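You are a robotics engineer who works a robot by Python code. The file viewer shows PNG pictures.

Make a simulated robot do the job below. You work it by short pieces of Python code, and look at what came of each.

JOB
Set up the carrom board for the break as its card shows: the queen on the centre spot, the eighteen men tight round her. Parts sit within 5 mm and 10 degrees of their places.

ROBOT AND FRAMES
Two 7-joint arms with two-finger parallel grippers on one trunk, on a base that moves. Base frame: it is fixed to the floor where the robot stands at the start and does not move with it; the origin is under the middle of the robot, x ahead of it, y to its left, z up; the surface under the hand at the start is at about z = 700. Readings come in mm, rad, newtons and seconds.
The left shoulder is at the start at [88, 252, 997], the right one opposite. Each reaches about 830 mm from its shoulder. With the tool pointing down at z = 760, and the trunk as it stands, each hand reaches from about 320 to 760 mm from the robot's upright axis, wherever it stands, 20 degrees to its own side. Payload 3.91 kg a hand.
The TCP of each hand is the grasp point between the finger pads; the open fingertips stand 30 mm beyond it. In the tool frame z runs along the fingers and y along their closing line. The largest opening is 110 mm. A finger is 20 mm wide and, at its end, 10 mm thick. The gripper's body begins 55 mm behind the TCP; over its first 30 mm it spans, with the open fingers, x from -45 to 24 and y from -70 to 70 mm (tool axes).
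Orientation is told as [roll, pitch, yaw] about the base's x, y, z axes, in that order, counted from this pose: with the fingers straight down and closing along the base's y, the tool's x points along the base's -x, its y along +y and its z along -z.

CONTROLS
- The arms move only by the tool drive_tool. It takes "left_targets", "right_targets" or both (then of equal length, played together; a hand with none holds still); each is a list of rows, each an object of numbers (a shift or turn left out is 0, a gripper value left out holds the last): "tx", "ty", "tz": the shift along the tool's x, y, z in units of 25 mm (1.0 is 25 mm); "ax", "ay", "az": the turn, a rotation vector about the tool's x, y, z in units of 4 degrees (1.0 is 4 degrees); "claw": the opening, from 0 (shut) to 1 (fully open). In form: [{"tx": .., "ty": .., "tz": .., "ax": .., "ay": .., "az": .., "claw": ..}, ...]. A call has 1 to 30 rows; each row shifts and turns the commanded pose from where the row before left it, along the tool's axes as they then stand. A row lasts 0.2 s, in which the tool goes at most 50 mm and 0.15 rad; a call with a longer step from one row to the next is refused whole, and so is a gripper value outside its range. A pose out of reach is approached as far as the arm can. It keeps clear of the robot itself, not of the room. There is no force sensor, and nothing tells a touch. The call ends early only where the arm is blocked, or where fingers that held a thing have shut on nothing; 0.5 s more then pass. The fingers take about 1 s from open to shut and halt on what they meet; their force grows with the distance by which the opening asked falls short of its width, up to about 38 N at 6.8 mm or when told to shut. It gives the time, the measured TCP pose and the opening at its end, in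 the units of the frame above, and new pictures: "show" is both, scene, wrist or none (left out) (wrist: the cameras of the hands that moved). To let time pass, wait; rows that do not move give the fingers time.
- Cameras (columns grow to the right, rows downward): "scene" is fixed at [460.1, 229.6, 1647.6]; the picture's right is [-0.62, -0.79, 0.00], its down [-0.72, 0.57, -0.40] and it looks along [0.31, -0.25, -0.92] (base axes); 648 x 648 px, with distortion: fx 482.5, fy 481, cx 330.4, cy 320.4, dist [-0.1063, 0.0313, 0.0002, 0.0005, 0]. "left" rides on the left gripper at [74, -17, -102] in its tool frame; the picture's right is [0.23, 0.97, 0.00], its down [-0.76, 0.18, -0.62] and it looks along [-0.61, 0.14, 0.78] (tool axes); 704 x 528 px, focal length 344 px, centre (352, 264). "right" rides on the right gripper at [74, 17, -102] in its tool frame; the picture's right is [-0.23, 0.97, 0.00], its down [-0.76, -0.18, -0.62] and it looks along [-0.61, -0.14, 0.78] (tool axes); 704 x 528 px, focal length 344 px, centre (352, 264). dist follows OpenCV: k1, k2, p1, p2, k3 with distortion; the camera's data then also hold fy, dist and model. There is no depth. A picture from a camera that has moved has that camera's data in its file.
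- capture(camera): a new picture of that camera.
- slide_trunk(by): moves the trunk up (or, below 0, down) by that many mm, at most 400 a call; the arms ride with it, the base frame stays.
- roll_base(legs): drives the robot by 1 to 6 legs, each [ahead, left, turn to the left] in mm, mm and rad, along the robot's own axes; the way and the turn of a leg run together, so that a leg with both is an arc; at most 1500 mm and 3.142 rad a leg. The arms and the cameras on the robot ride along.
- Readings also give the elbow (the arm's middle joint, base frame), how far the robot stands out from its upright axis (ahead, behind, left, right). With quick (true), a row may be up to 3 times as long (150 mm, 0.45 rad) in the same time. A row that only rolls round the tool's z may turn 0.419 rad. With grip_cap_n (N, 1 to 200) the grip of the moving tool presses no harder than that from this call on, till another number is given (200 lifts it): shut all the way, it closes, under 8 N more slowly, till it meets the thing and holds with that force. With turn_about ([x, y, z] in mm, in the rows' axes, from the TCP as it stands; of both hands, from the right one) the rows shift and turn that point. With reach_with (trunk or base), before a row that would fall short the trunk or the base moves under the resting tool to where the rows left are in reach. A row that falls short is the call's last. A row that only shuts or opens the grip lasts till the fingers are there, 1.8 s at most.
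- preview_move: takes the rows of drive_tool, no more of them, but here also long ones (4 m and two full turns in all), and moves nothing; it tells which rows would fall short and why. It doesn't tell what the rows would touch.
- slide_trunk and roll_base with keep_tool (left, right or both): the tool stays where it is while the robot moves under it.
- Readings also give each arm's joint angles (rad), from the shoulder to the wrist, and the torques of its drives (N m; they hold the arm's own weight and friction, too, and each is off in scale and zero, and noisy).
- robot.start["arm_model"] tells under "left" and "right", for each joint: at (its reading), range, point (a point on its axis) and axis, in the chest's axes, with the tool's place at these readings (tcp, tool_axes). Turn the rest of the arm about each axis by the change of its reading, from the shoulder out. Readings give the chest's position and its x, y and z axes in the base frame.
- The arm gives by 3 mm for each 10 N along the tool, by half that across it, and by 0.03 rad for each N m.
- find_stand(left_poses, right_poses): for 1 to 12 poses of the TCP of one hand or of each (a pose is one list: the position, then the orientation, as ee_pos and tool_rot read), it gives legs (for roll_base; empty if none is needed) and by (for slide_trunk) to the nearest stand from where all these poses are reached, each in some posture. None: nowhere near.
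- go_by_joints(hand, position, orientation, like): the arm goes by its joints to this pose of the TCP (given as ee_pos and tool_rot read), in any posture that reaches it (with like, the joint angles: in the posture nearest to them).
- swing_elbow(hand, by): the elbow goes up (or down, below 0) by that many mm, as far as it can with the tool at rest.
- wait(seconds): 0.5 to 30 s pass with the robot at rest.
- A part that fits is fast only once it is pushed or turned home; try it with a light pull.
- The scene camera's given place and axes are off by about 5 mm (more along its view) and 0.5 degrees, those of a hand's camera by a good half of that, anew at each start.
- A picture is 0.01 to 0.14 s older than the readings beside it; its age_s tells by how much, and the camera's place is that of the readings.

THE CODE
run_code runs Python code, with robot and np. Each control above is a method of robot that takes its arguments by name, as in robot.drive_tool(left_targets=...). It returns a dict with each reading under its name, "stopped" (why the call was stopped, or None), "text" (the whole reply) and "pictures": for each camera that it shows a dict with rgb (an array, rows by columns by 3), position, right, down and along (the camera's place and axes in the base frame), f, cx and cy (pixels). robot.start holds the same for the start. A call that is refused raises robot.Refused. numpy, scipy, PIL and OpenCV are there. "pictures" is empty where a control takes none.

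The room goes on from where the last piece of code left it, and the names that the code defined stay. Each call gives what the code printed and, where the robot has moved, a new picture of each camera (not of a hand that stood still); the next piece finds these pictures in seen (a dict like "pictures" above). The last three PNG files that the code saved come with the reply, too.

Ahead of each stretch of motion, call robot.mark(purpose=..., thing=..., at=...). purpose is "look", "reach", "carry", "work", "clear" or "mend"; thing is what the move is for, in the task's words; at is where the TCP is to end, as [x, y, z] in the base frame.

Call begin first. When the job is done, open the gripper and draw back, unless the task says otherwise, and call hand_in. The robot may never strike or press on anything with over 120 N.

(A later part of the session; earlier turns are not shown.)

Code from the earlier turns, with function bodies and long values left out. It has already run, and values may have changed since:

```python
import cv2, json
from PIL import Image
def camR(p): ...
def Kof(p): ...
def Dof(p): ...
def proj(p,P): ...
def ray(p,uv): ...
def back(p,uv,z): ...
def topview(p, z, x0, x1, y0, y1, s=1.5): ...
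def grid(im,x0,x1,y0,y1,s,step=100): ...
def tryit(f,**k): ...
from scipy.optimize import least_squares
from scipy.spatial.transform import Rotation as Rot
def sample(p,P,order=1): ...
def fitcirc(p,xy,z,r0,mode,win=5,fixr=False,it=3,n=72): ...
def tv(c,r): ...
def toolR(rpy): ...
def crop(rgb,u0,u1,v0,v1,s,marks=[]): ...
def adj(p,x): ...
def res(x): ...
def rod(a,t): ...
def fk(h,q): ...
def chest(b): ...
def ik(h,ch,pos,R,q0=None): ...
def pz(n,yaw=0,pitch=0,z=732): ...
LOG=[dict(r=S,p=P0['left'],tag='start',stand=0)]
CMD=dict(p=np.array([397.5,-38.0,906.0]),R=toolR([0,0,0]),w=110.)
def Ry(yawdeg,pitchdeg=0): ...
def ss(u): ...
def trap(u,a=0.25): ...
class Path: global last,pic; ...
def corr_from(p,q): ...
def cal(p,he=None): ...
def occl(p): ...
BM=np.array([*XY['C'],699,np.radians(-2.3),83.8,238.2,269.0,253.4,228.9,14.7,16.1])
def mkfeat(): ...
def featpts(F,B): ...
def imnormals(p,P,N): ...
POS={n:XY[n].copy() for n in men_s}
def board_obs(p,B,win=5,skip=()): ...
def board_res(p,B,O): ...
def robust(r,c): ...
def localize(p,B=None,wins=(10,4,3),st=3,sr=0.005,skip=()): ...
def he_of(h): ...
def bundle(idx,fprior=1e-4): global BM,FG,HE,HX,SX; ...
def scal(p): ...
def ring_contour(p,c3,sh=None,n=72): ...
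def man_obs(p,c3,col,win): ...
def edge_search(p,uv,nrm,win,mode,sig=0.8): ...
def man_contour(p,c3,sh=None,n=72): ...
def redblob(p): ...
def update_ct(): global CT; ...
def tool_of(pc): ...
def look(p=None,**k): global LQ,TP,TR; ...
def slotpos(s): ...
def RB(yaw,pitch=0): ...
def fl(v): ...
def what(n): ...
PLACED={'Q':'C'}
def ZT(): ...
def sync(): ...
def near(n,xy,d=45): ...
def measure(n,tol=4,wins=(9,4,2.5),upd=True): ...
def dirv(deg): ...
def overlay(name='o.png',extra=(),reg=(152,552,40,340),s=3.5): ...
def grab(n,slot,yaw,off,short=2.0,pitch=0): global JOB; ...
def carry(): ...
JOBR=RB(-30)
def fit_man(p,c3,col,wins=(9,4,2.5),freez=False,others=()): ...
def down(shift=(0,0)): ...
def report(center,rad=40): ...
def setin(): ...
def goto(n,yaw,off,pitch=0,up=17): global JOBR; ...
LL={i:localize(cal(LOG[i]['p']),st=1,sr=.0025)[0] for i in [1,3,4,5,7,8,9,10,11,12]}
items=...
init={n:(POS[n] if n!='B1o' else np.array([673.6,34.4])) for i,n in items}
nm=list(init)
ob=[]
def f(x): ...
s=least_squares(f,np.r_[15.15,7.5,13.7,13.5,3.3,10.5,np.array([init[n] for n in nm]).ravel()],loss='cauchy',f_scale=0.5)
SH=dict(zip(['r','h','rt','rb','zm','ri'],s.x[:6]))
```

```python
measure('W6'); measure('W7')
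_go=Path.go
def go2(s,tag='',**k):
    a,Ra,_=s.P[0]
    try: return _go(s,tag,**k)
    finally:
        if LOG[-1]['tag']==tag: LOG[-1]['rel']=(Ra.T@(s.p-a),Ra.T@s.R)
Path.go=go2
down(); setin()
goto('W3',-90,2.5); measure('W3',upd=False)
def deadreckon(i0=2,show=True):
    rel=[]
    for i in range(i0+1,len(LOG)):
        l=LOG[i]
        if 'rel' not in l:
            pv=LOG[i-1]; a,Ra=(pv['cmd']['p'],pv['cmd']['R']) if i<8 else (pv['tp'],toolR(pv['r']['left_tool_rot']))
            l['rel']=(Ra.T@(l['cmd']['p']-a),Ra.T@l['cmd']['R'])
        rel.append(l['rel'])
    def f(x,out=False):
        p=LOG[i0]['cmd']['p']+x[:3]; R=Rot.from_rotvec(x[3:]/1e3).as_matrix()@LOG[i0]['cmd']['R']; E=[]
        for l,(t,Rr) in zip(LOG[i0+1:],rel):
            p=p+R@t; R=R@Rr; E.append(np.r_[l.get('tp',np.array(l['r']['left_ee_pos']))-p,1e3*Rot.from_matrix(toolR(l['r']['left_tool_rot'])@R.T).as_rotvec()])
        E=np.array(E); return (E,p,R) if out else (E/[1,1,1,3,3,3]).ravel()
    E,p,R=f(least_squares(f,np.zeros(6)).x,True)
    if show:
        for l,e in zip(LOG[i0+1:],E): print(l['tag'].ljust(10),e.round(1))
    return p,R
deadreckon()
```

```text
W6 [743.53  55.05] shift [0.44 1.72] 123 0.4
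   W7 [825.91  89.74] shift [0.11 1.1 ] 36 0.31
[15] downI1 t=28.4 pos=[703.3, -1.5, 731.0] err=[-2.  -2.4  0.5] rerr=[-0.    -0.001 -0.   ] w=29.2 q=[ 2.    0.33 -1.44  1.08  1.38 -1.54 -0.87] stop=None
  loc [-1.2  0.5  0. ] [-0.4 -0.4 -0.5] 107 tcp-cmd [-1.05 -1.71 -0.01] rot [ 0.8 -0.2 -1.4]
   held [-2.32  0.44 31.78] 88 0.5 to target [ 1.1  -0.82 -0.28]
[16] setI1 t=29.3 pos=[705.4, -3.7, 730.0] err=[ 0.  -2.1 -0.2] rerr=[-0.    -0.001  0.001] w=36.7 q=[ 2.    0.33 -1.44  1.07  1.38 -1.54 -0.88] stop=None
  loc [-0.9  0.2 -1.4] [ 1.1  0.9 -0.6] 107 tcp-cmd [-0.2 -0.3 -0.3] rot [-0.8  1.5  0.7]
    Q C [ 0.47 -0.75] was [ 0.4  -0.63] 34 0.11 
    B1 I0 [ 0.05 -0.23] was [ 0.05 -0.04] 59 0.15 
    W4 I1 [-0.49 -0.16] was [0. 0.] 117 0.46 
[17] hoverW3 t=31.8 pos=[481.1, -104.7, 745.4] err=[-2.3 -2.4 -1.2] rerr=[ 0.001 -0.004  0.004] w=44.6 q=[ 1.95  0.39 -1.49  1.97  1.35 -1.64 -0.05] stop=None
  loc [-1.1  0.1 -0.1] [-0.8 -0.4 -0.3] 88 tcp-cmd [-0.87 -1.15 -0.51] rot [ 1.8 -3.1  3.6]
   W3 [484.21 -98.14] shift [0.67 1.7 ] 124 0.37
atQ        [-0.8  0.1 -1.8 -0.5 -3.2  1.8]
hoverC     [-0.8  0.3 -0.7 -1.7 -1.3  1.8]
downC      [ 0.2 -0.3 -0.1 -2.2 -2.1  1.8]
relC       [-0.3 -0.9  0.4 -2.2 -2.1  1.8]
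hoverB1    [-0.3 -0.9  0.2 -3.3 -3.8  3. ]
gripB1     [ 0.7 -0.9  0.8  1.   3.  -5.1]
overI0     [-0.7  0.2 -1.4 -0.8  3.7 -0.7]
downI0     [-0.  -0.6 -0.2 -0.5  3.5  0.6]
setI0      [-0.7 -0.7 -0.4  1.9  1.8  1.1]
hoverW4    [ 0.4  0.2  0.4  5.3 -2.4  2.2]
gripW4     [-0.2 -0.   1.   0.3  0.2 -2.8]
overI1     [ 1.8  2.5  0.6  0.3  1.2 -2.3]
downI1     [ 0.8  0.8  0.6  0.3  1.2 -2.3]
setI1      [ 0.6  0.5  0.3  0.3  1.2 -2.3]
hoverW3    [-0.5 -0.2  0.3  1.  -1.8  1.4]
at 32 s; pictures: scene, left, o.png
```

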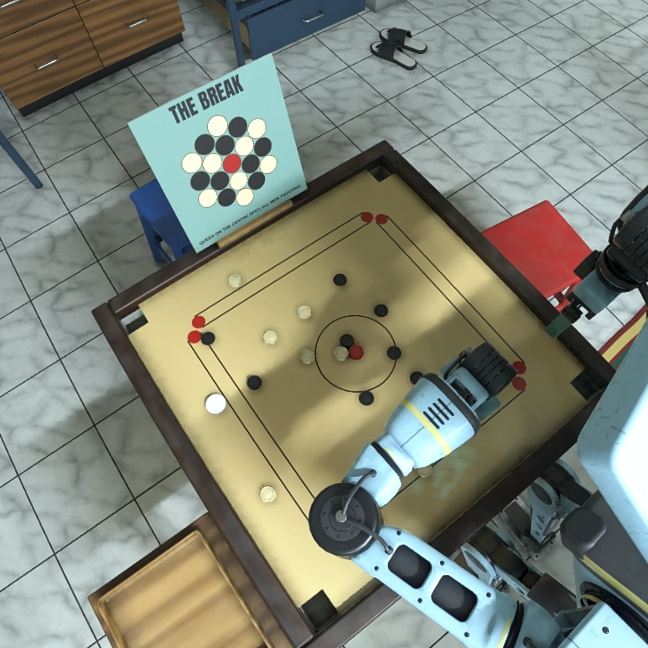

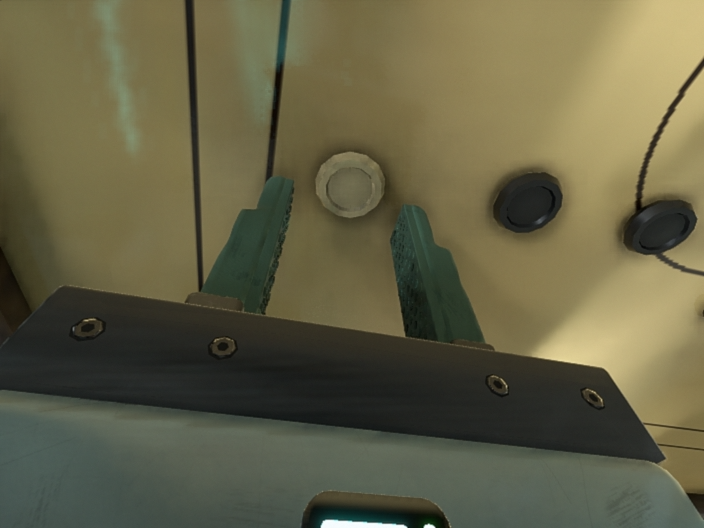

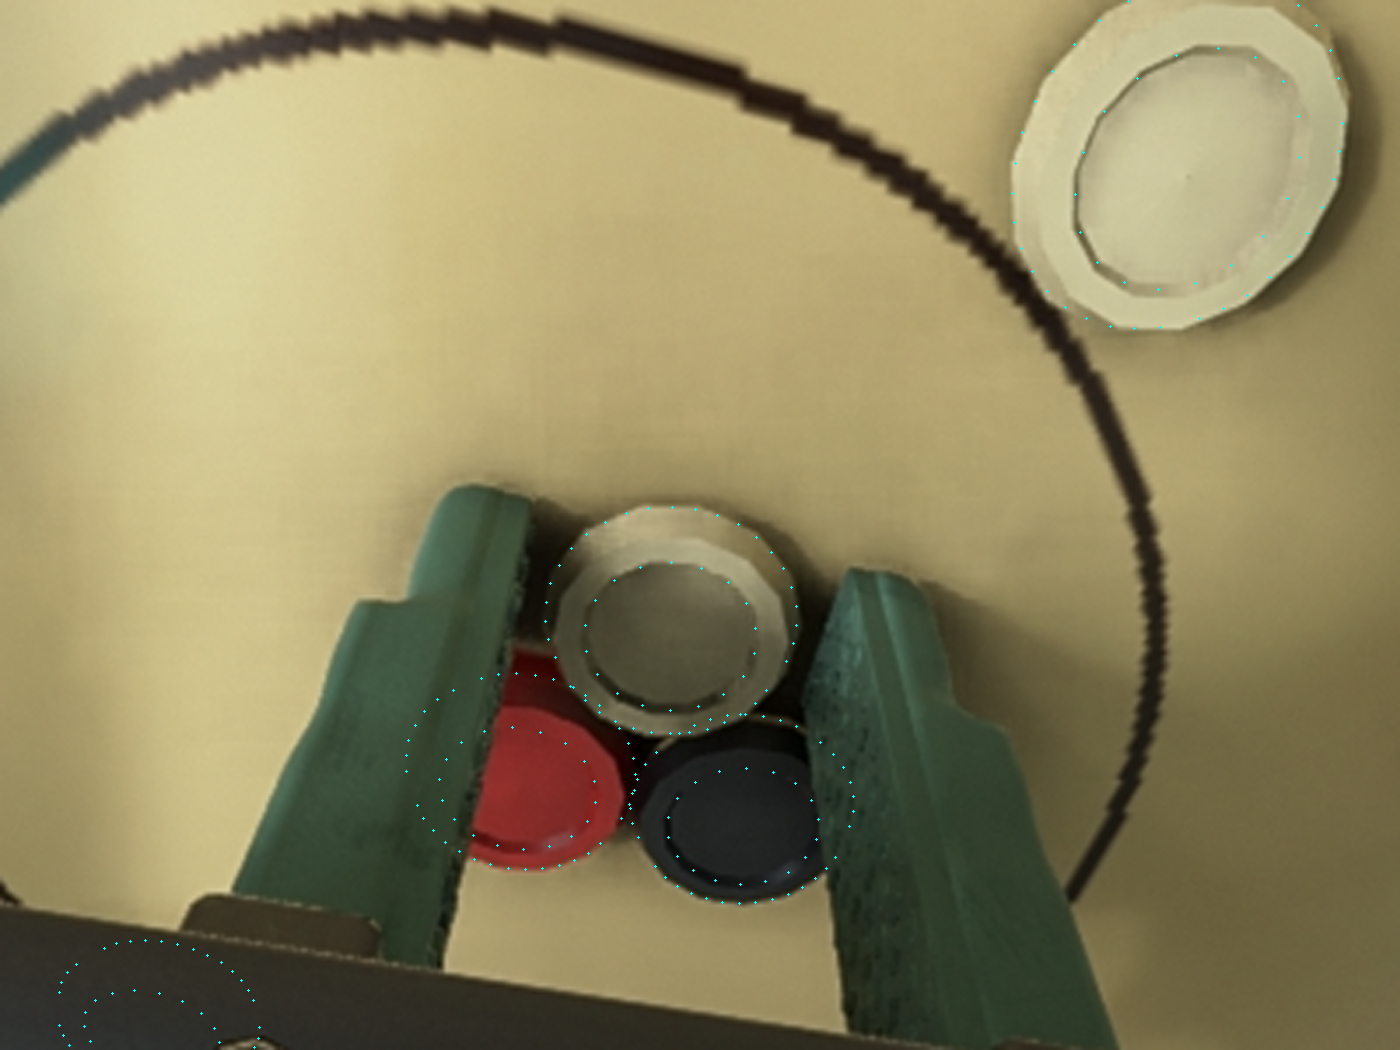

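```python
CMD['p'],CMD['R']=deadreckon(show=False)
def sync(g=0.15):
    CMD['p']=CMD['p']+g*(TP-CMD['p']); Rm=Rot.from_matrix(np.array([TR,toolR(last['left_tool_rot'])])).mean().as_matrix()
    CMD['R']=Rot.from_rotvec(0.6*g*Rot.from_matrix(Rm@CMD['R'].T).as_rotvec()).as_matrix()@CMD['R']
grab('W3','I5',-90,2.5,short=2.5)
```

```text
W3 [484.21 -98.14] shift [0.67 1.7 ] 124 0.37
[18] gripW3 t=34.0 pos=[483.6, -101.8, 730.8] err=[-0.5 -1.2  1.2] rerr=[ 0.001 -0.     0.003] w=30.5 q=[ 1.92  0.4  -1.51  1.96  1.32 -1.62 -0.07] stop=None
  loc [-0.8  1.2  0. ] [1.1 0.4 2. ] 68 tcp-cmd [0.07 0.53 0.31] rot [0.6 1.3 1.8]
   in grip [ 1.91  0.53 31.51] 90 0.45
[19] overI5 t=36.5 pos=[703.6, -64.3, 744.5] err=[ 0.8 -2.5 -0.5] rerr=[0.001 0.001 0.003] w=30.5 q=[ 2.02  0.19 -1.44  0.98  1.38 -1.56 -0.82] stop=None
  loc [-1.5  0.3 -0.4] [-0.1  0.9 -0.1] 111 tcp-cmd [ 1.36 -0.27 -0.54] rot [-0.9  3.5  2.6]
   held [ 2.03  0.48 31.51] 93 0.27
   nb Q C [ 0.36 -0.74] was [ 0.47 -0.75] 71 0.19
   nb B1 I0 [ 0.06 -0.06] was [ 0.05 -0.23] 104 0.18
at 36 s; pictures: scene, left, o.png
```

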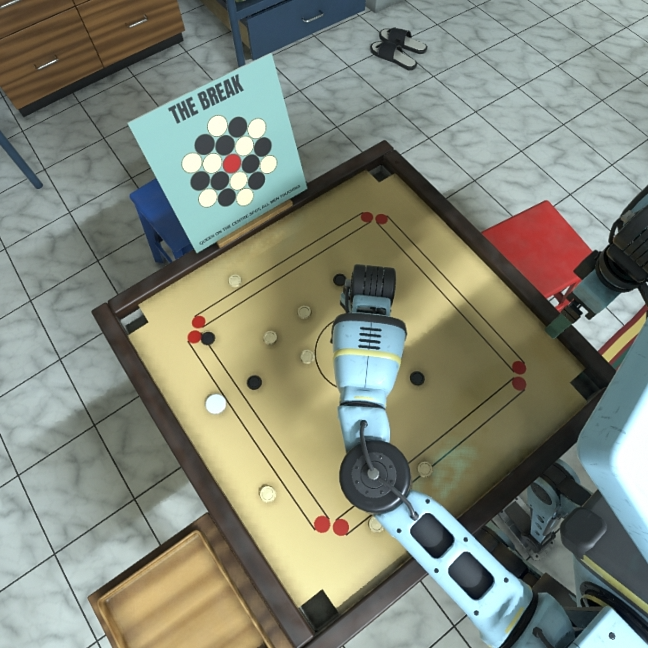

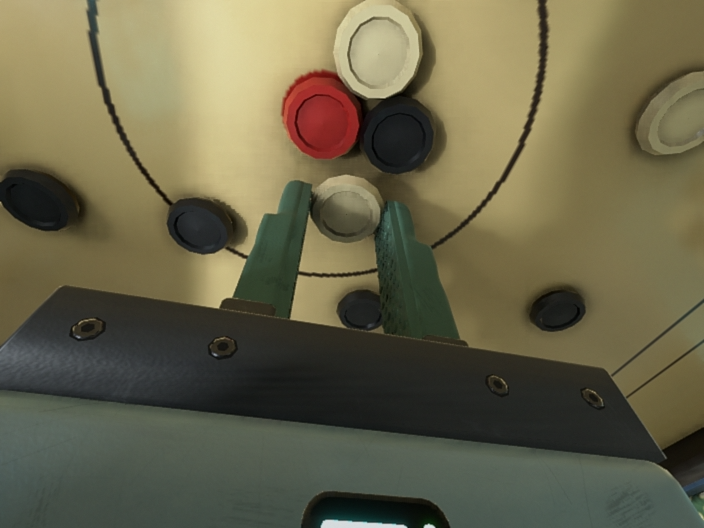

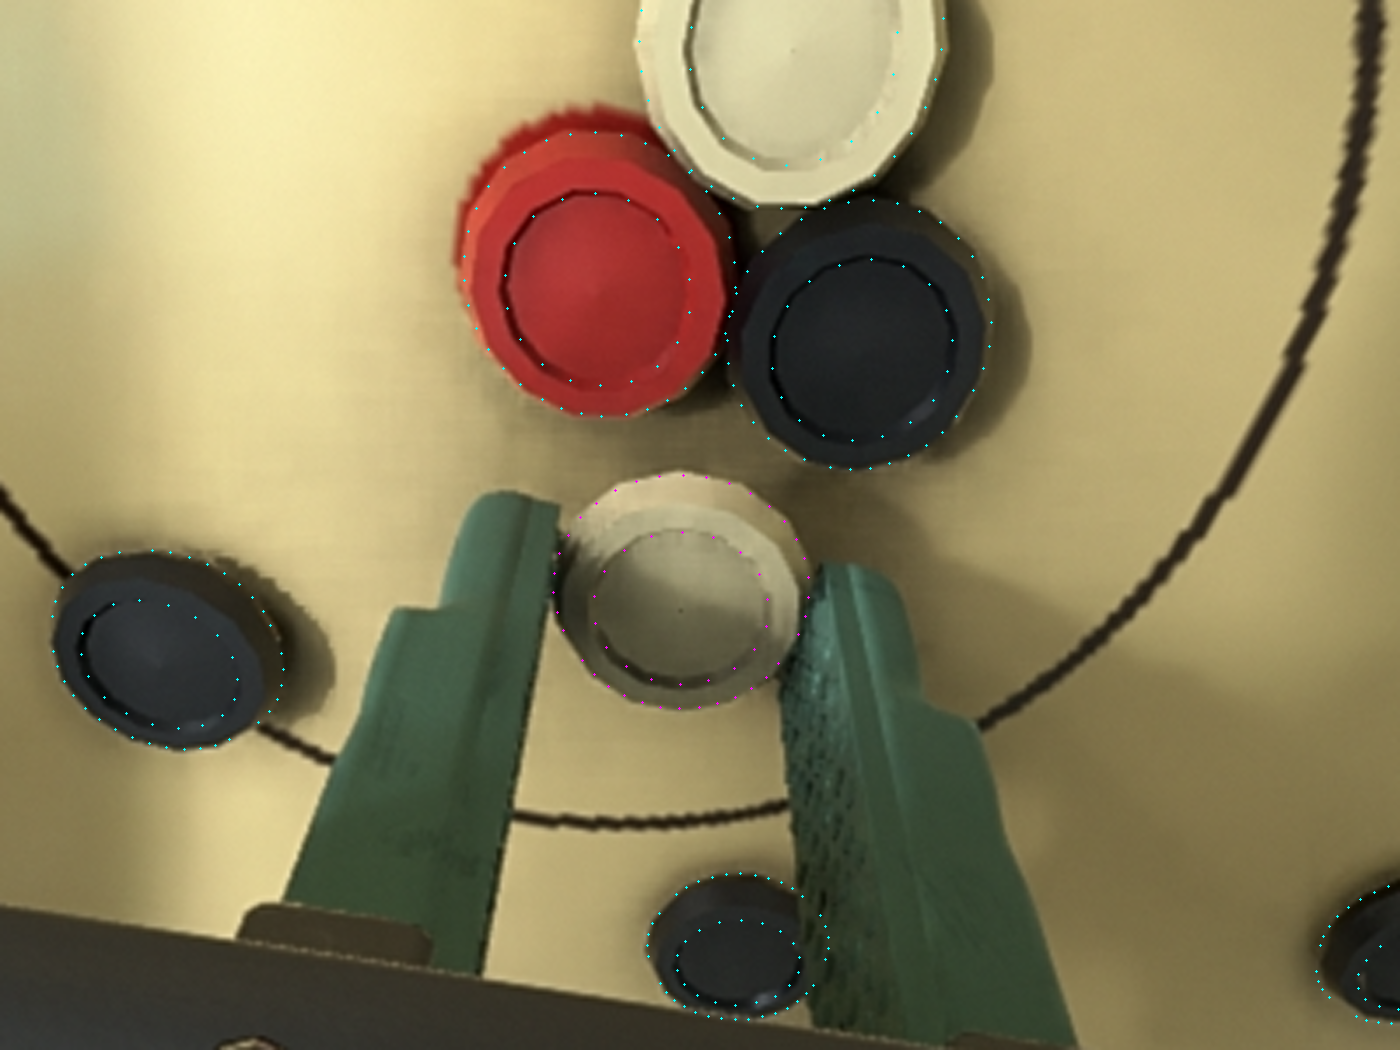

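```python
down(); setin(); overlay('set.png')
goto('B3',-45,-2.5)
grab('B3','I2',-30,-2.5,short=2.5)
```

```text
[20] downI5 t=37.7 pos=[702.7, -62.0, 730.1] err=[-0.1 -0.2 -0.2] rerr=[ 0.001 -0.     0.002] w=30.1 q=[ 2.    0.18 -1.44  0.97  1.36 -1.54 -0.83] stop=None
  loc [-1.1 -0.  -1.3] [-0.1  0.2 -0. ] 105 tcp-cmd [ 1.12  0.91 -0.44] rot [-1.5  0.8  0.9]
   held [ 1.97  0.49 31.51] 100 0.32 to target [-0.94  1.56  0.14]
[21] setI5 t=38.6 pos=[700.5, -60.7, 729.3] err=[-1.5 -0.6 -0.9] rerr=[ 0.    -0.     0.002] w=36.9 q=[ 2.    0.2  -1.44  1.    1.36 -1.54 -0.82] stop=None
  loc [-1.2  0.6 -0.6] [-0.4 -0.9  0.3] 108 tcp-cmd [-0.24  0.82 -0.35] rot [-0.2  0.   0.6]
    Q C [ 0.07 -0.31] was [ 0.47 -0.75] 67 0.19 
    B1 I0 [ 0.06 -0.14] was [ 0.05 -0.23] 95 0.25 
    W3 I5 [-0.64  0.06] was [0. 0.] 101 0.34 
[22] hoverB3 t=41.0 pos=[597.5, 15.9, 747.6] err=[-1.8 -2.3  1. ] rerr=[ 0.001 -0.005 -0.001] w=44.8 q=[ 1.95  0.61 -1.41  1.69  1.37 -1.61  0.23] stop=None
  loc [ 0.8 -0.1 -0.3] [-0.7  0.9  0.6] 52 tcp-cmd [-0.99 -1.88  1.35] rot [-0.3 -3.8 -0.2]
   B3 [600.93  16.34] shift [-0.1  -0.04] 122 0.2
[23] gripB3 t=43.3 pos=[598.8, 16.0, 730.1] err=[-0.4 -2.2  0.5] rerr=[ 0.001 -0.002 -0.005] w=30.2 q=[ 1.92  0.61 -1.42  1.67  1.34 -1.58  0.21] stop=None
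  loc [-0.3  0.2 -0.8] [-0.1  1.4  0. ] 36 tcp-cmd [-0.83 -0.65  1.14] rot [-0.2  0.8 -4.5]
   in grip [-2.55  0.5  32.34] 94 0.31
[24] overI2 t=45.0 pos=[669.9, -1.6, 745.7] err=[-0.3 -1.2 -0.1] rerr=[0.003 0.003 0.   ] w=30.2 q=[ 1.98  0.43 -1.41  1.31  1.36 -1.6   0.3 ] stop=None
  loc [ 0.3  1.2 -1.7] [-4.8  5.2  0.5] 106 tcp-cmd [-0.76  0.48 -1.01] rot [0.4 6.4 1.8]
   held [-2.59  0.52 32.34] 81 0.22
   nb Q C [ 0.05 -0.42] was [ 0.07 -0.31] 23 0.1
   nb W4 I1 [-0.49 -0.24] was [-0.49 -0.16] 51 0.3
at 45 s; pictures: scene, left, set.png, o.png
```

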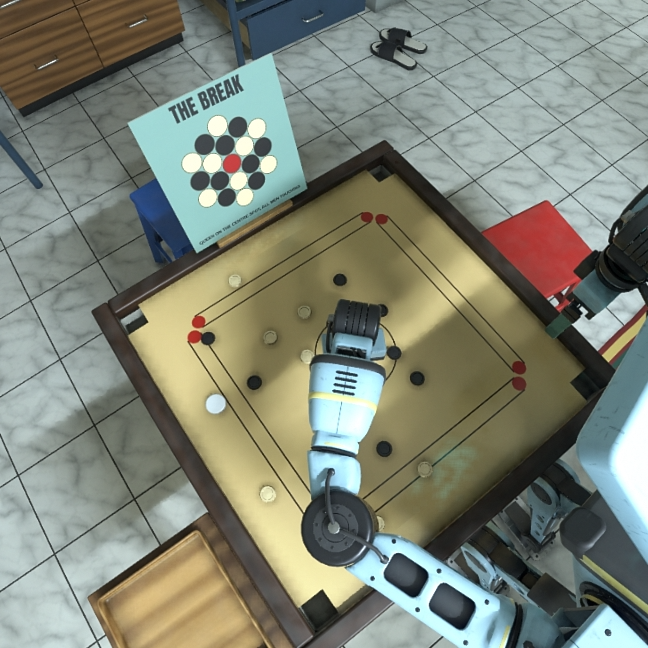

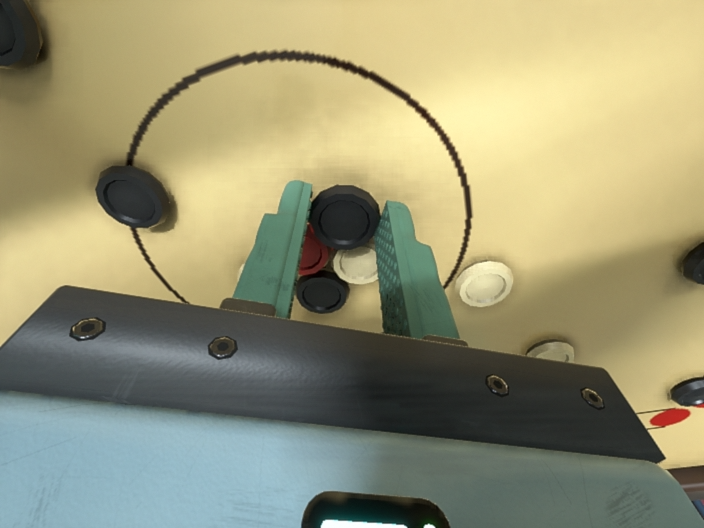

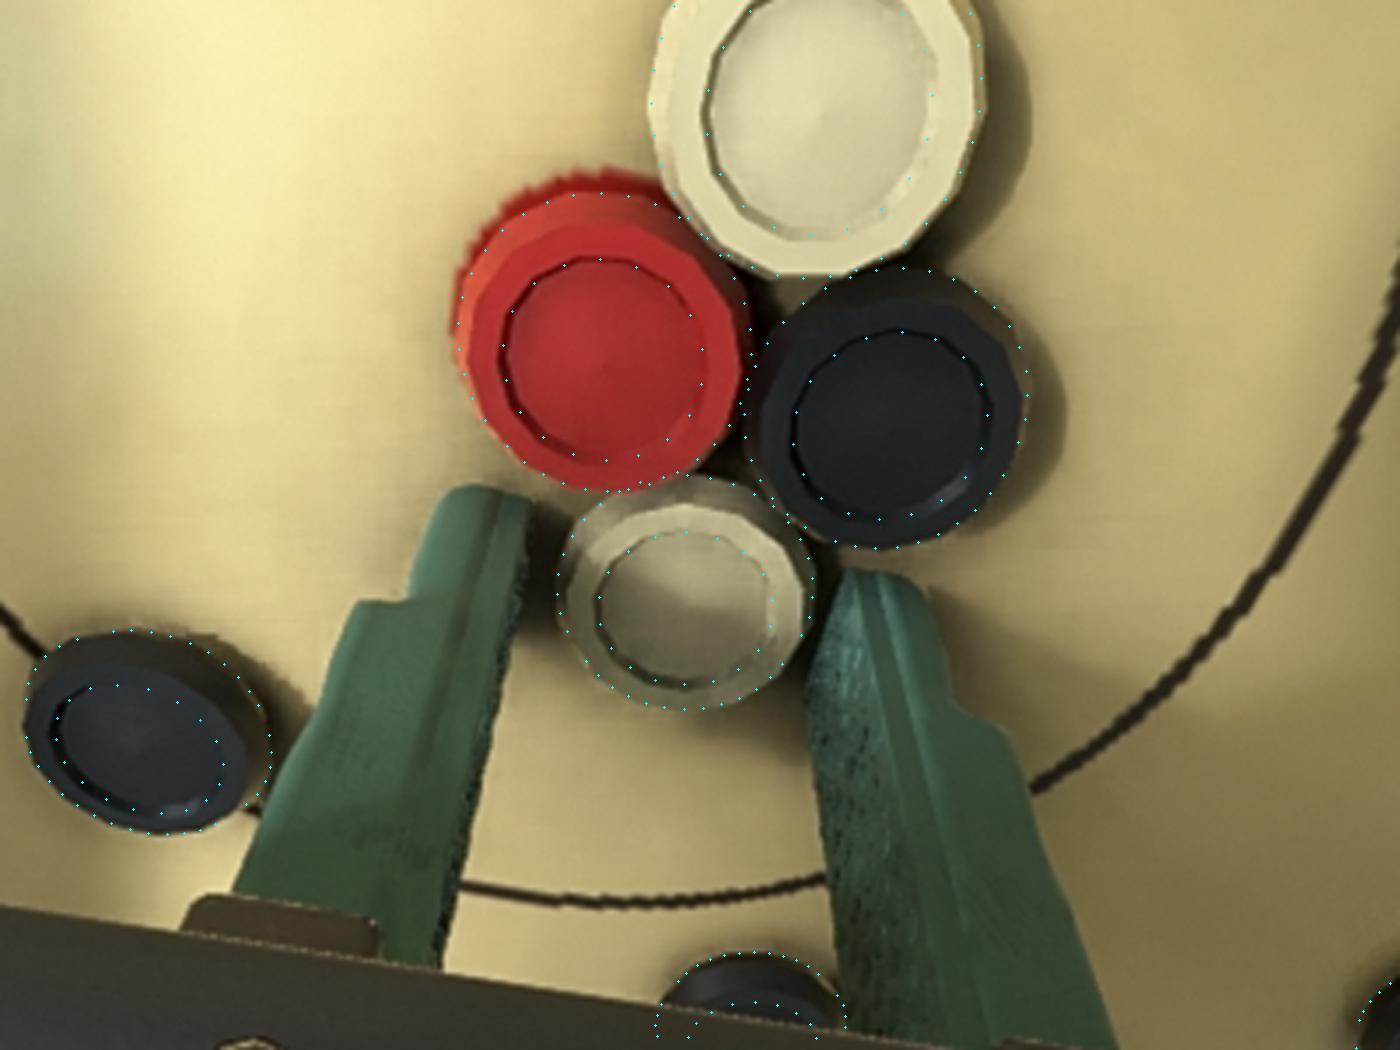

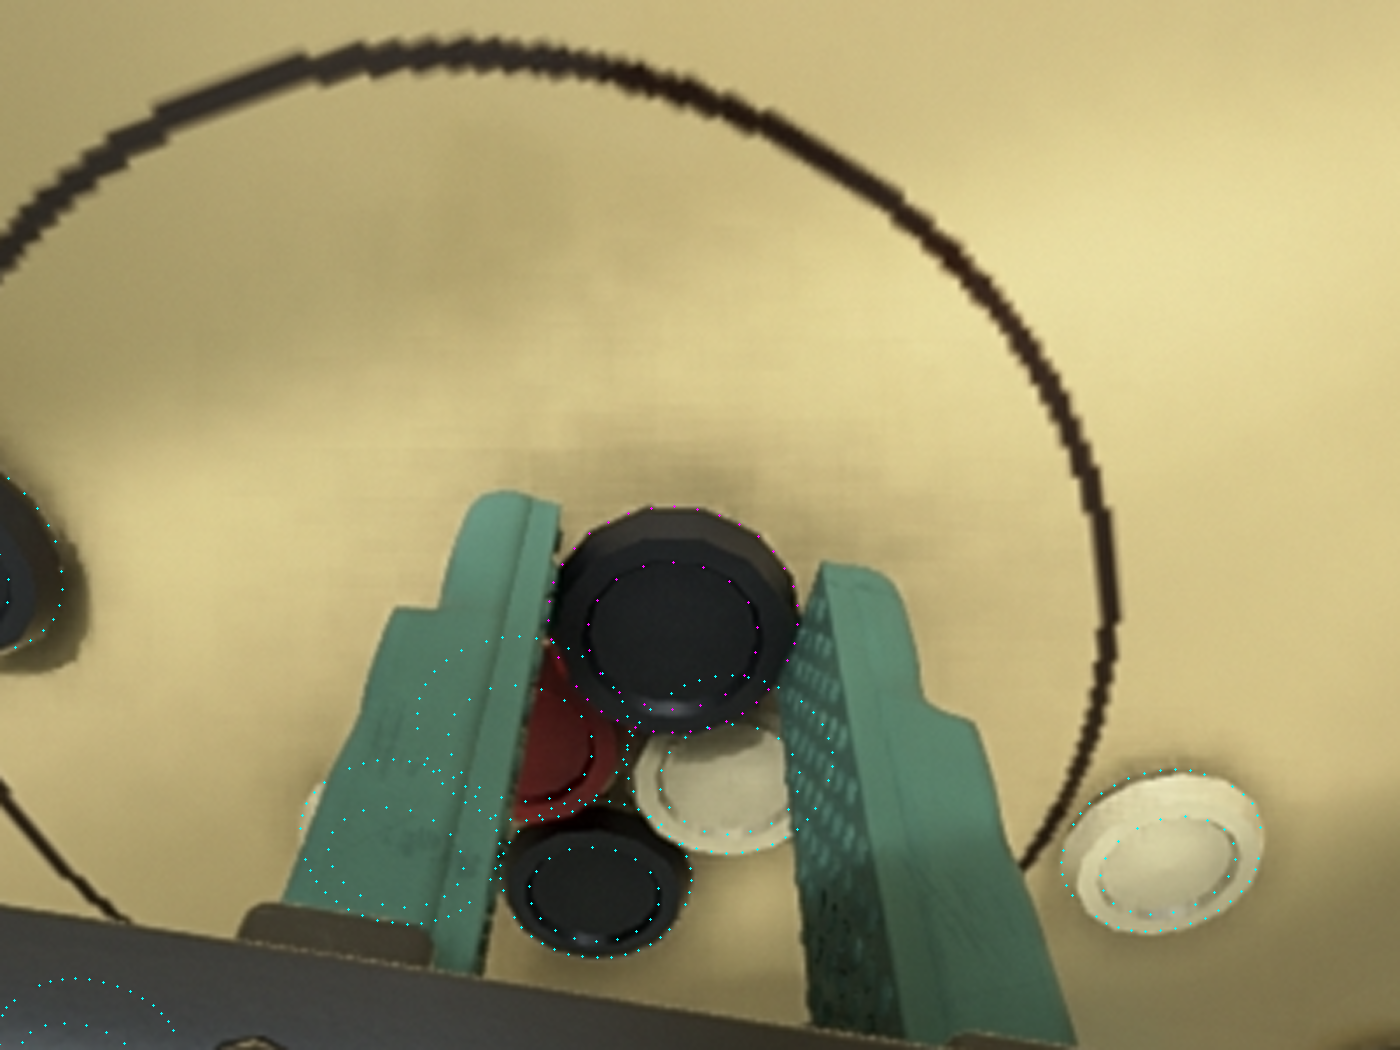

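```python
HZ=30.9
down(); setin()
goto('B2',5,-2.5)
grab('B2','I4',30,-2.5,short=2.5)
```

```text
[25] downI2 t=45.9 pos=[669.5, -1.8, 730.6] err=[-0.7 -1.4 -0.5] rerr=[ 0.003 -0.    -0.001] w=30.2 q=[ 1.96  0.42 -1.41  1.3   1.35 -1.57  0.29] stop=None
  loc [0.5 1.1 0.6] [ 0.1 -0.6  0.8] 98 tcp-cmd [-0.74 -1.11  0.11] rot [ 2.3 -0.5  1. ]
   held [-2.55  0.49 32.34] 84 0.2 to target [ 2.85 -0.3  -0.4 ]
[26] setI2 t=46.8 pos=[673.0, -2.1, 730.4] err=[ 0.  -1.2 -0.3] rerr=[ 0.003 -0.    -0.001] w=37.1 q=[ 1.96  0.42 -1.41  1.28  1.35 -1.57  0.28] stop=None
  loc [ 0.1 -0.1 -1.4] [0.2 0.4 0.2] 97 tcp-cmd [-0.37 -0.36 -0.2 ] rot [ 1.4 -0.4 -0.4]
    Q C [ 0.23 -0.47] was [ 0.07 -0.31] 28 0.19 (weak)
    W4 I1 [-0.32 -0.18] was [-0.49 -0.16] 85 0.31 
    B3 I2 [0.18 1.15] was [0. 0.] 102 0.19 
[27] hoverB2 t=49.1 pos=[635.4, -93.4, 745.5] err=[-0.5 -2.6 -0.8] rerr=[0.002 0.003 0.002] w=45.2 q=[ 1.96  0.26 -1.38  1.34  1.32 -1.64  1.1 ] stop=None
  loc [ 1.7  0.2 -0. ] [-1.5 -0.6 -0.8] 113 tcp-cmd [ 1.02 -2.11 -0.56] rot [0.9 1.6 1.1]
   B2 [638.56 -90.81] shift [ 0.21 -0.11] 126 0.19
[28] gripB2 t=51.3 pos=[636.1, -91.9, 729.9] err=[ 0.  -1.   0.6] rerr=[ 0.001  0.001 -0.001] w=30.0 q=[ 1.93  0.26 -1.39  1.34  1.3  -1.61  1.09] stop=None
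  loc [ 0.8 -0.8 -1.3] [-2.8  0.6 -1.1] 75 tcp-cmd [-0.   -1.46  0.78] rot [-1.1  1.1  1.2]
   in grip [-2.64  0.48 31.68] 101 0.2
[29] overI4 t=53.2 pos=[668.0, -58.0, 742.3] err=[-0.3  1.  -2.8] rerr=[0.    0.004 0.005] w=30.0 q=[ 1.95  0.28 -1.35  1.23  1.3  -1.64  1.4 ] stop=None
  loc [ 1.2  0.6 -0.2] [ 0.1 -0.8 -0.2] 140 tcp-cmd [-0.67 -0.85 -1.4 ] rot [-1.1  2.   2.7]
   held [-2.62  0.44 31.68] 86 0.19
   nb Q C [ 0.38 -0.36] was [ 0.07 -0.31] 18 0.2
   nb W3 I5 [-0.6   0.08] was [-0.64  0.06] 23 0.1
at 53 s; pictures: scene, left, o.png
```

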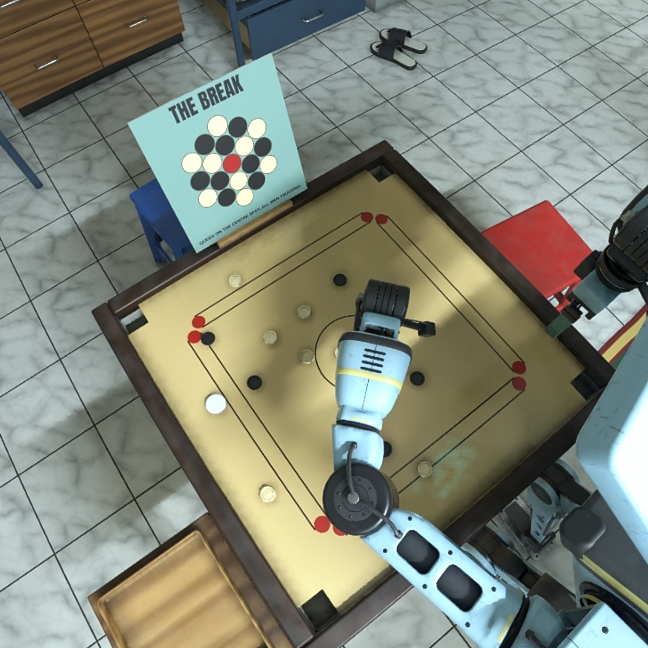

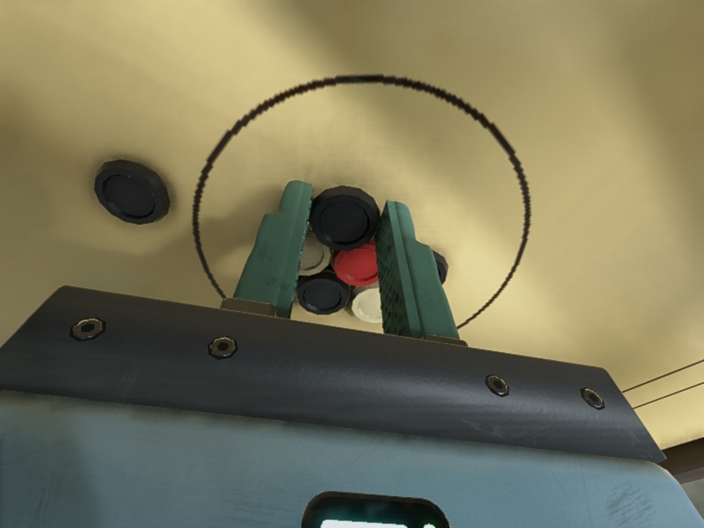

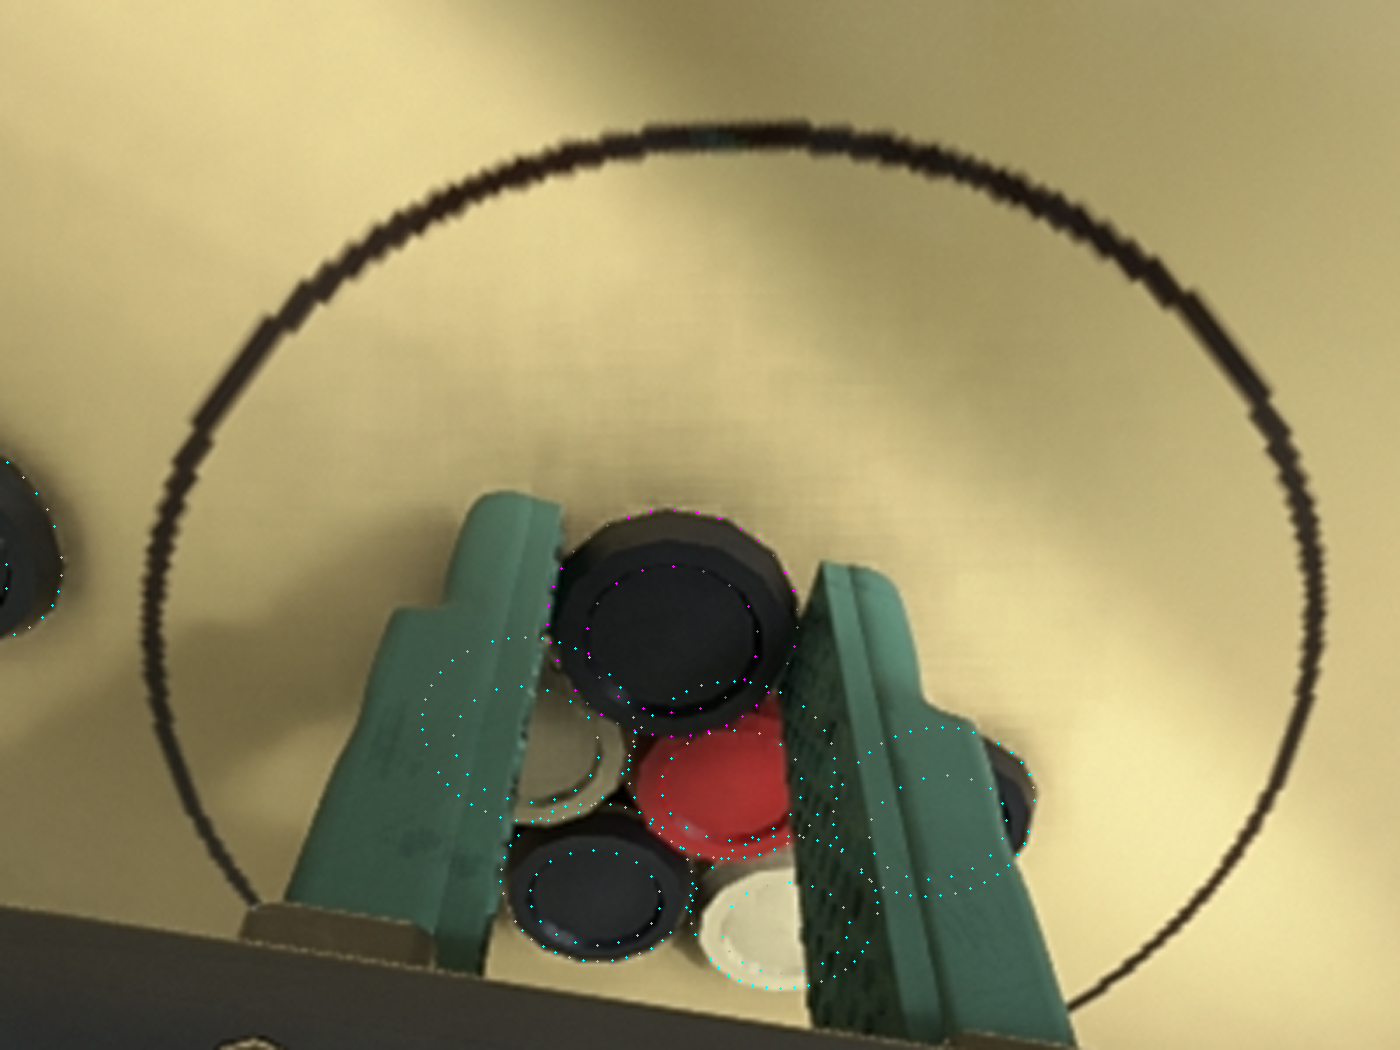

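```python
down(shift=(-0.4,-0.3)); setin()
goto('W2',10,-4)
def scenecheck(name='s.png',box=(590,790,-130,70),s=5):
    global SQ
    p=robot.capture(camera='scene')['pictures']['scene']; SQ=scal(p)
    im=topview(SQ,BM[2]+5,*box,s)
    for n in POS: cv2.circle(im,(int((box[3]-POS[n][1])*s+.5),int((box[1]-POS[n][0])*s+.5)),int(15.4*s),(0,255,255),1)
    Image.fromarray(im).save(name)
scenecheck()
grab('W2','I3',0,-4,short=8.5)
```

```text
[30] downI4 t=54.0 pos=[667.8, -59.6, 730.4] err=[-0.1 -0.3 -0. ] rerr=[-0.001  0.002  0.003] w=30.0 q=[ 1.93  0.28 -1.35  1.22  1.28 -1.61  1.39] stop=None
  loc [1.8 0.9 0.6] [-0.5 -2.  -0.2] 124 tcp-cmd [ 0.29 -0.38 -0.  ] rot [-1.5  0.8  1.1]
   held [-2.6   0.46 31.68] 83 0.17 to target [ 1.98  1.62 -0.29]
[31] setI4 t=54.9 pos=[668.8, -57.6, 729.9] err=[-1.2  0.1 -0.2] rerr=[-0.001  0.002  0.003] w=36.8 q=[ 1.93  0.28 -1.35  1.21  1.28 -1.61  1.38] stop=None
  loc [-0.1 -0.1 -0.5] [-0.7 -0.3  0.1] 126 tcp-cmd [-0.15 -0.05 -0.28] rot [-1.2  2.2  1.6]
    Q C [ 0.21 -0.26] was [ 0.07 -0.31] 43 0.12 
    W3 I5 [-0.42  0.1 ] was [-0.64  0.06] 48 0.25 
    B2 I4 [-1.27 -0.43] was [-0.4 -0.3] 97 0.17 
[32] hoverW2 t=57.5 pos=[419.2, 18.4, 745.8] err=[-1.1 -0.6 -0.5] rerr=[ 0.005 -0.002 -0.001] w=44.9 q=[ 1.8   0.81 -1.38  2.36  1.31 -1.7   1.64] stop=None
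  loc [ 1.3 -0.3  0.3] [-1.7 -1.4 -0.3] 155 tcp-cmd [ 0.13 -1.5   0.03] rot [ 2.6 -4.3 -1.5]
   W2 [425.33  19.78] shift [1.05 0.23] 116 0.41
[33] gripW2 t=59.7 pos=[420.4, 19.2, 731.1] err=[-1.  -0.   1.8] rerr=[-0.001 -0.001 -0.002] w=28.9 q=[ 1.77  0.81 -1.4   2.34  1.26 -1.67  1.62] stop=None
  loc [ 1.3 -0.3 -0. ] [-1.1 -0.9 -0.8] 147 tcp-cmd [ 0.21 -0.08  0.76] rot [-1.6 -2.6 -2.2]
   in grip [-3.7   0.62 31.67] 77 0.41
[34] overI3 t=62.1 pos=[644.5, -27.8, 745.4] err=[-1.6  1.1  0.3] rerr=[-0.001  0.006 -0.002] w=28.8 q=[ 1.94  0.41 -1.37  1.41  1.33 -1.63  0.92] stop=None
  loc [ 0.5 -0.4 -0. ] [ 0.2 -1.  -0. ] 136 tcp-cmd [-1.58  2.31 -0.13] rot [ 1.   4.4 -4.8]
   held [-3.79  0.43 31.67] 80 0.38
   nb Q C [ 0.13 -0.38] was [ 0.21 -0.26] 47 0.1
   nb B3 I2 [0.19 1.29] was [0.18 1.15] 14 0.17
   nb B2 I4 [-1.26 -0.26] was [-1.27 -0.43] 27 0.19
at 62 s; pictures: scene, left, s.png, o.png
```

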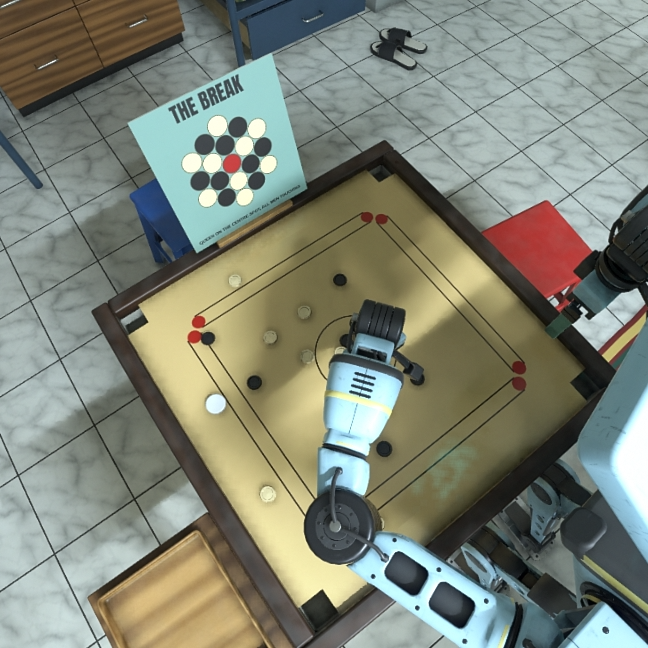

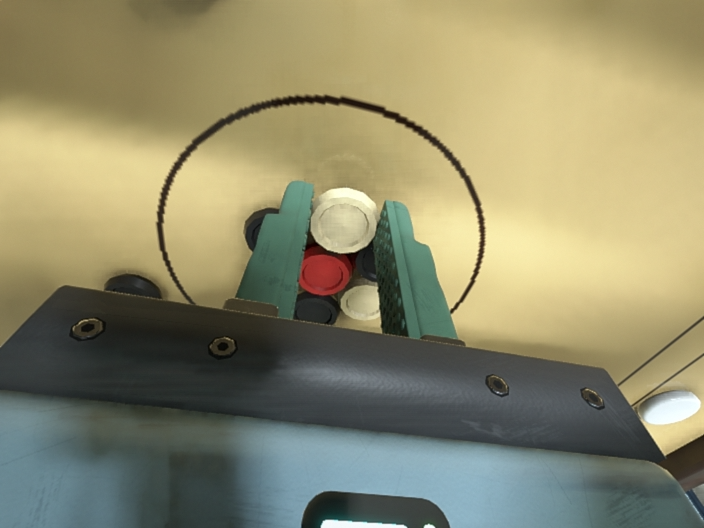

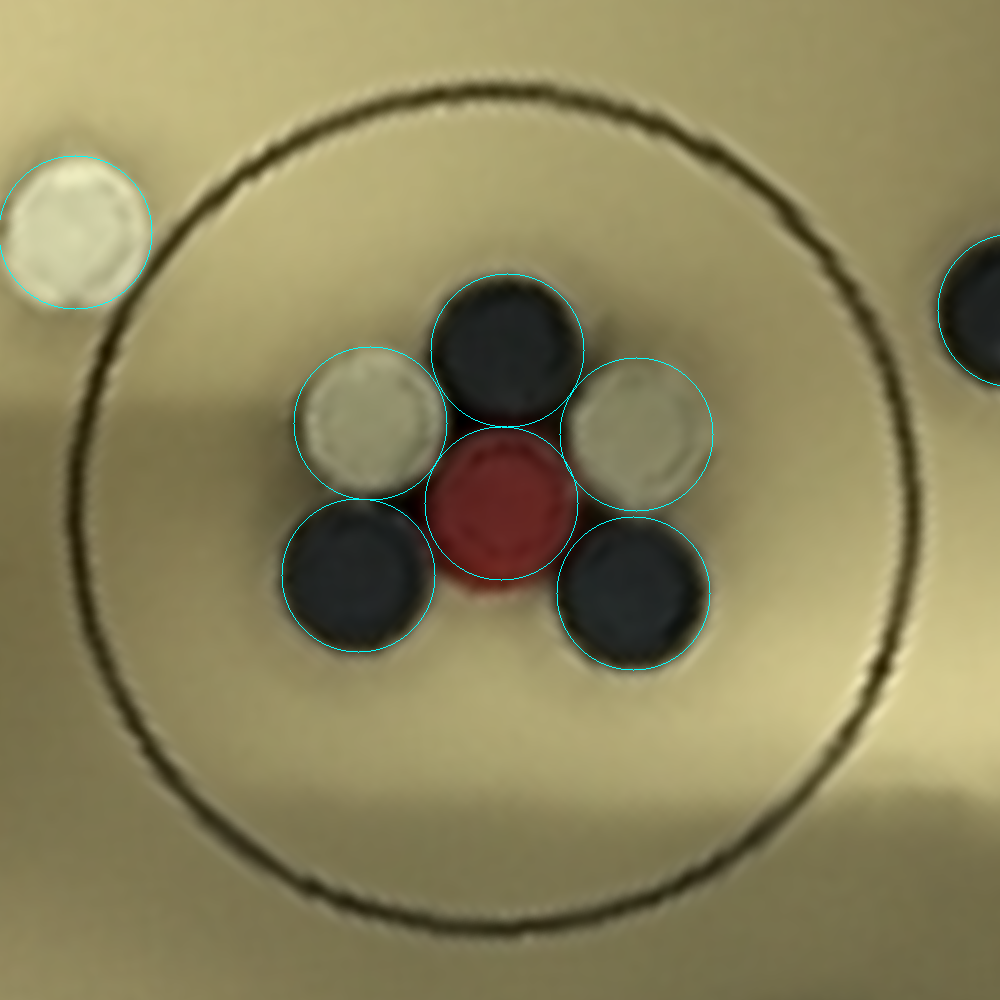

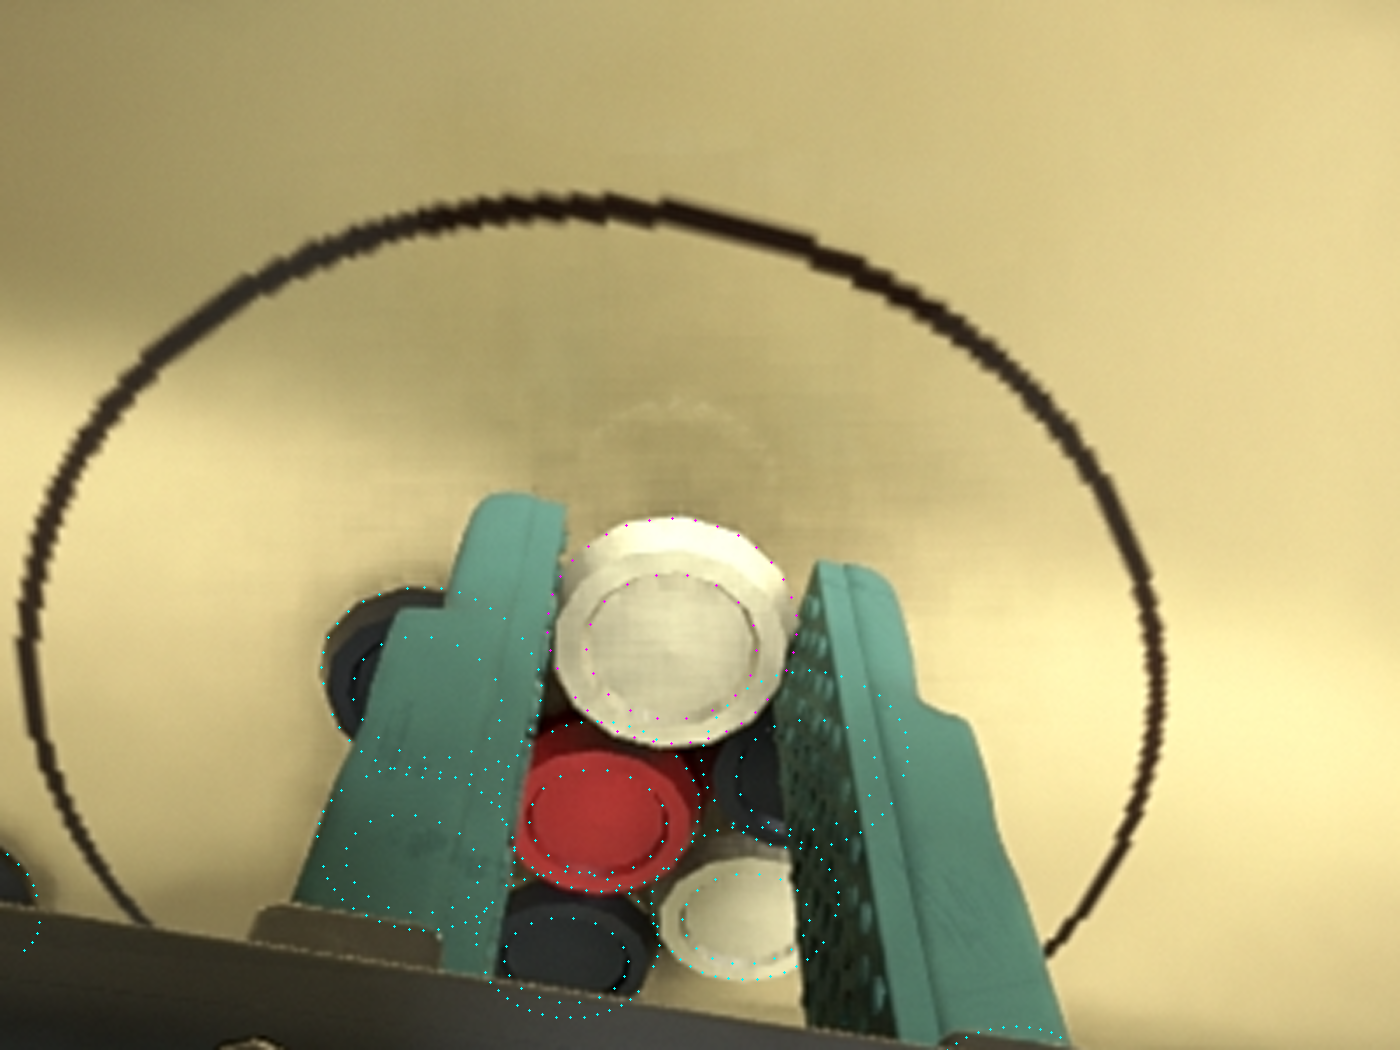

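```python
PUSHD=22.3
def setin():
    n,slot=JOB['n'],JOB['slot']; dv=JOB['tgt']-JOB['c3']+0.4*(TP-CMD['p']); sync(); dv[2]=min(dv[2],0)
    Path().line(CMD['p']+dv,2).add(w=37).go('set'+slot)
    POS[n]=JOB['tgt'][:2].copy(); PLACED[n]=slot; look(); report(JOB['tgt']); overlay()
def drop_back(shift=(0,0)):
    n,slot,Rp,d,short,o=[JOB[k] for k in ('n','slot','R','d','short','o')]
    JOB['tgt']=np.r_[slotpos(slot)+shift,BM[2]]; sync(); m=JOB['tgt']-d*short
    b=np.r_[m[:2],BM[2]+31.6]-d*(PUSHD+3)-Rp@[0,0.5,0]
    Path().line(m-Rp@o+[0,0,0.1],3).add().add(w=37).line(b,2).add(w=18).go('behind'+slot)
    POS[n]=m[:2].copy(); look(); measure(n,wins=(6,4,2.5)); print('   man in tool',(TR.T@(np.r_[POS[n],BM[2]]-TP)).round(2)); overlay()
def push(extra=0.0,rows=4):
    n,slot,Rp,d=[JOB[k] for k in ('n','slot','R','d')]
    e=np.r_[JOB['tgt'][:2],BM[2]+31.6]-d*(PUSHD-extra)-Rp@[0,0.5,0]; err=TP-CMD['p']; sync(); e=e-0.3*err
    robot.mark(purpose="work",thing=what(n),at=fl(e))
    Path().line(e,rows).go('push'+slot); PLACED[n]=slot; POS[n]=(JOB['tgt']+d*extra)[:2]; look(); report(JOB['tgt'])
    print('   man in tool',(TR.T@(np.r_[POS[n],BM[2]]-TP)).round(2)); overlay()
drop_back(shift=(0,0.4)); overlay('b.png')
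push(extra=-0.5)
```

```text
[35] behindI3 t=65.2 pos=[622.7, -28.0, 730.8] err=[-1.8 -0.5  0.8] rerr=[ 0.001  0.    -0.003] w=18.8 q=[ 1.9   0.45 -1.37  1.5   1.3  -1.62  0.98] stop=None
  loc [1.  1.2 0.2] [ 0.2 -0.7  1. ] 110 tcp-cmd [-0.17 -0.52  0.37] rot [-0.2  0.  -3.6]
   W2 [649.32 -28.4 ] shift [-0.46 -0.35] 74 0.31
   man in tool [-25.01   0.76  31.96]
[36] pushI3 t=66.7 pos=[634.7, -26.9, 730.9] err=[-0.8  0.9  1. ] rerr=[ 0.001  0.    -0.003] w=17.4 q=[ 1.91  0.43 -1.37  1.45  1.3  -1.62  0.94] stop=None
  loc [ 1.4 -0.9 -0.4] [-0.1 -0.6 -0.8] 117 tcp-cmd [-0.65 -0.32 -0.14] rot [-0.5  0.1 -2.7]
    Q C [ 0.9  -0.21] was [ 0.21 -0.26] 7 0.08 (weak)
    B3 I2 [3.96 1.29] was [0.18 1.15] 11 0.54 (weak)
    B2 I4 [-1.21 -0.41] was [-1.27 -0.43] 49 0.16 
    W2 I3 [0.95 0.41] was [-0.5   0.42] 52 0.23 
   man in tool [-24.36   0.83  31.33]
at 67 s; pictures: scene, left, b.png, o.png
```

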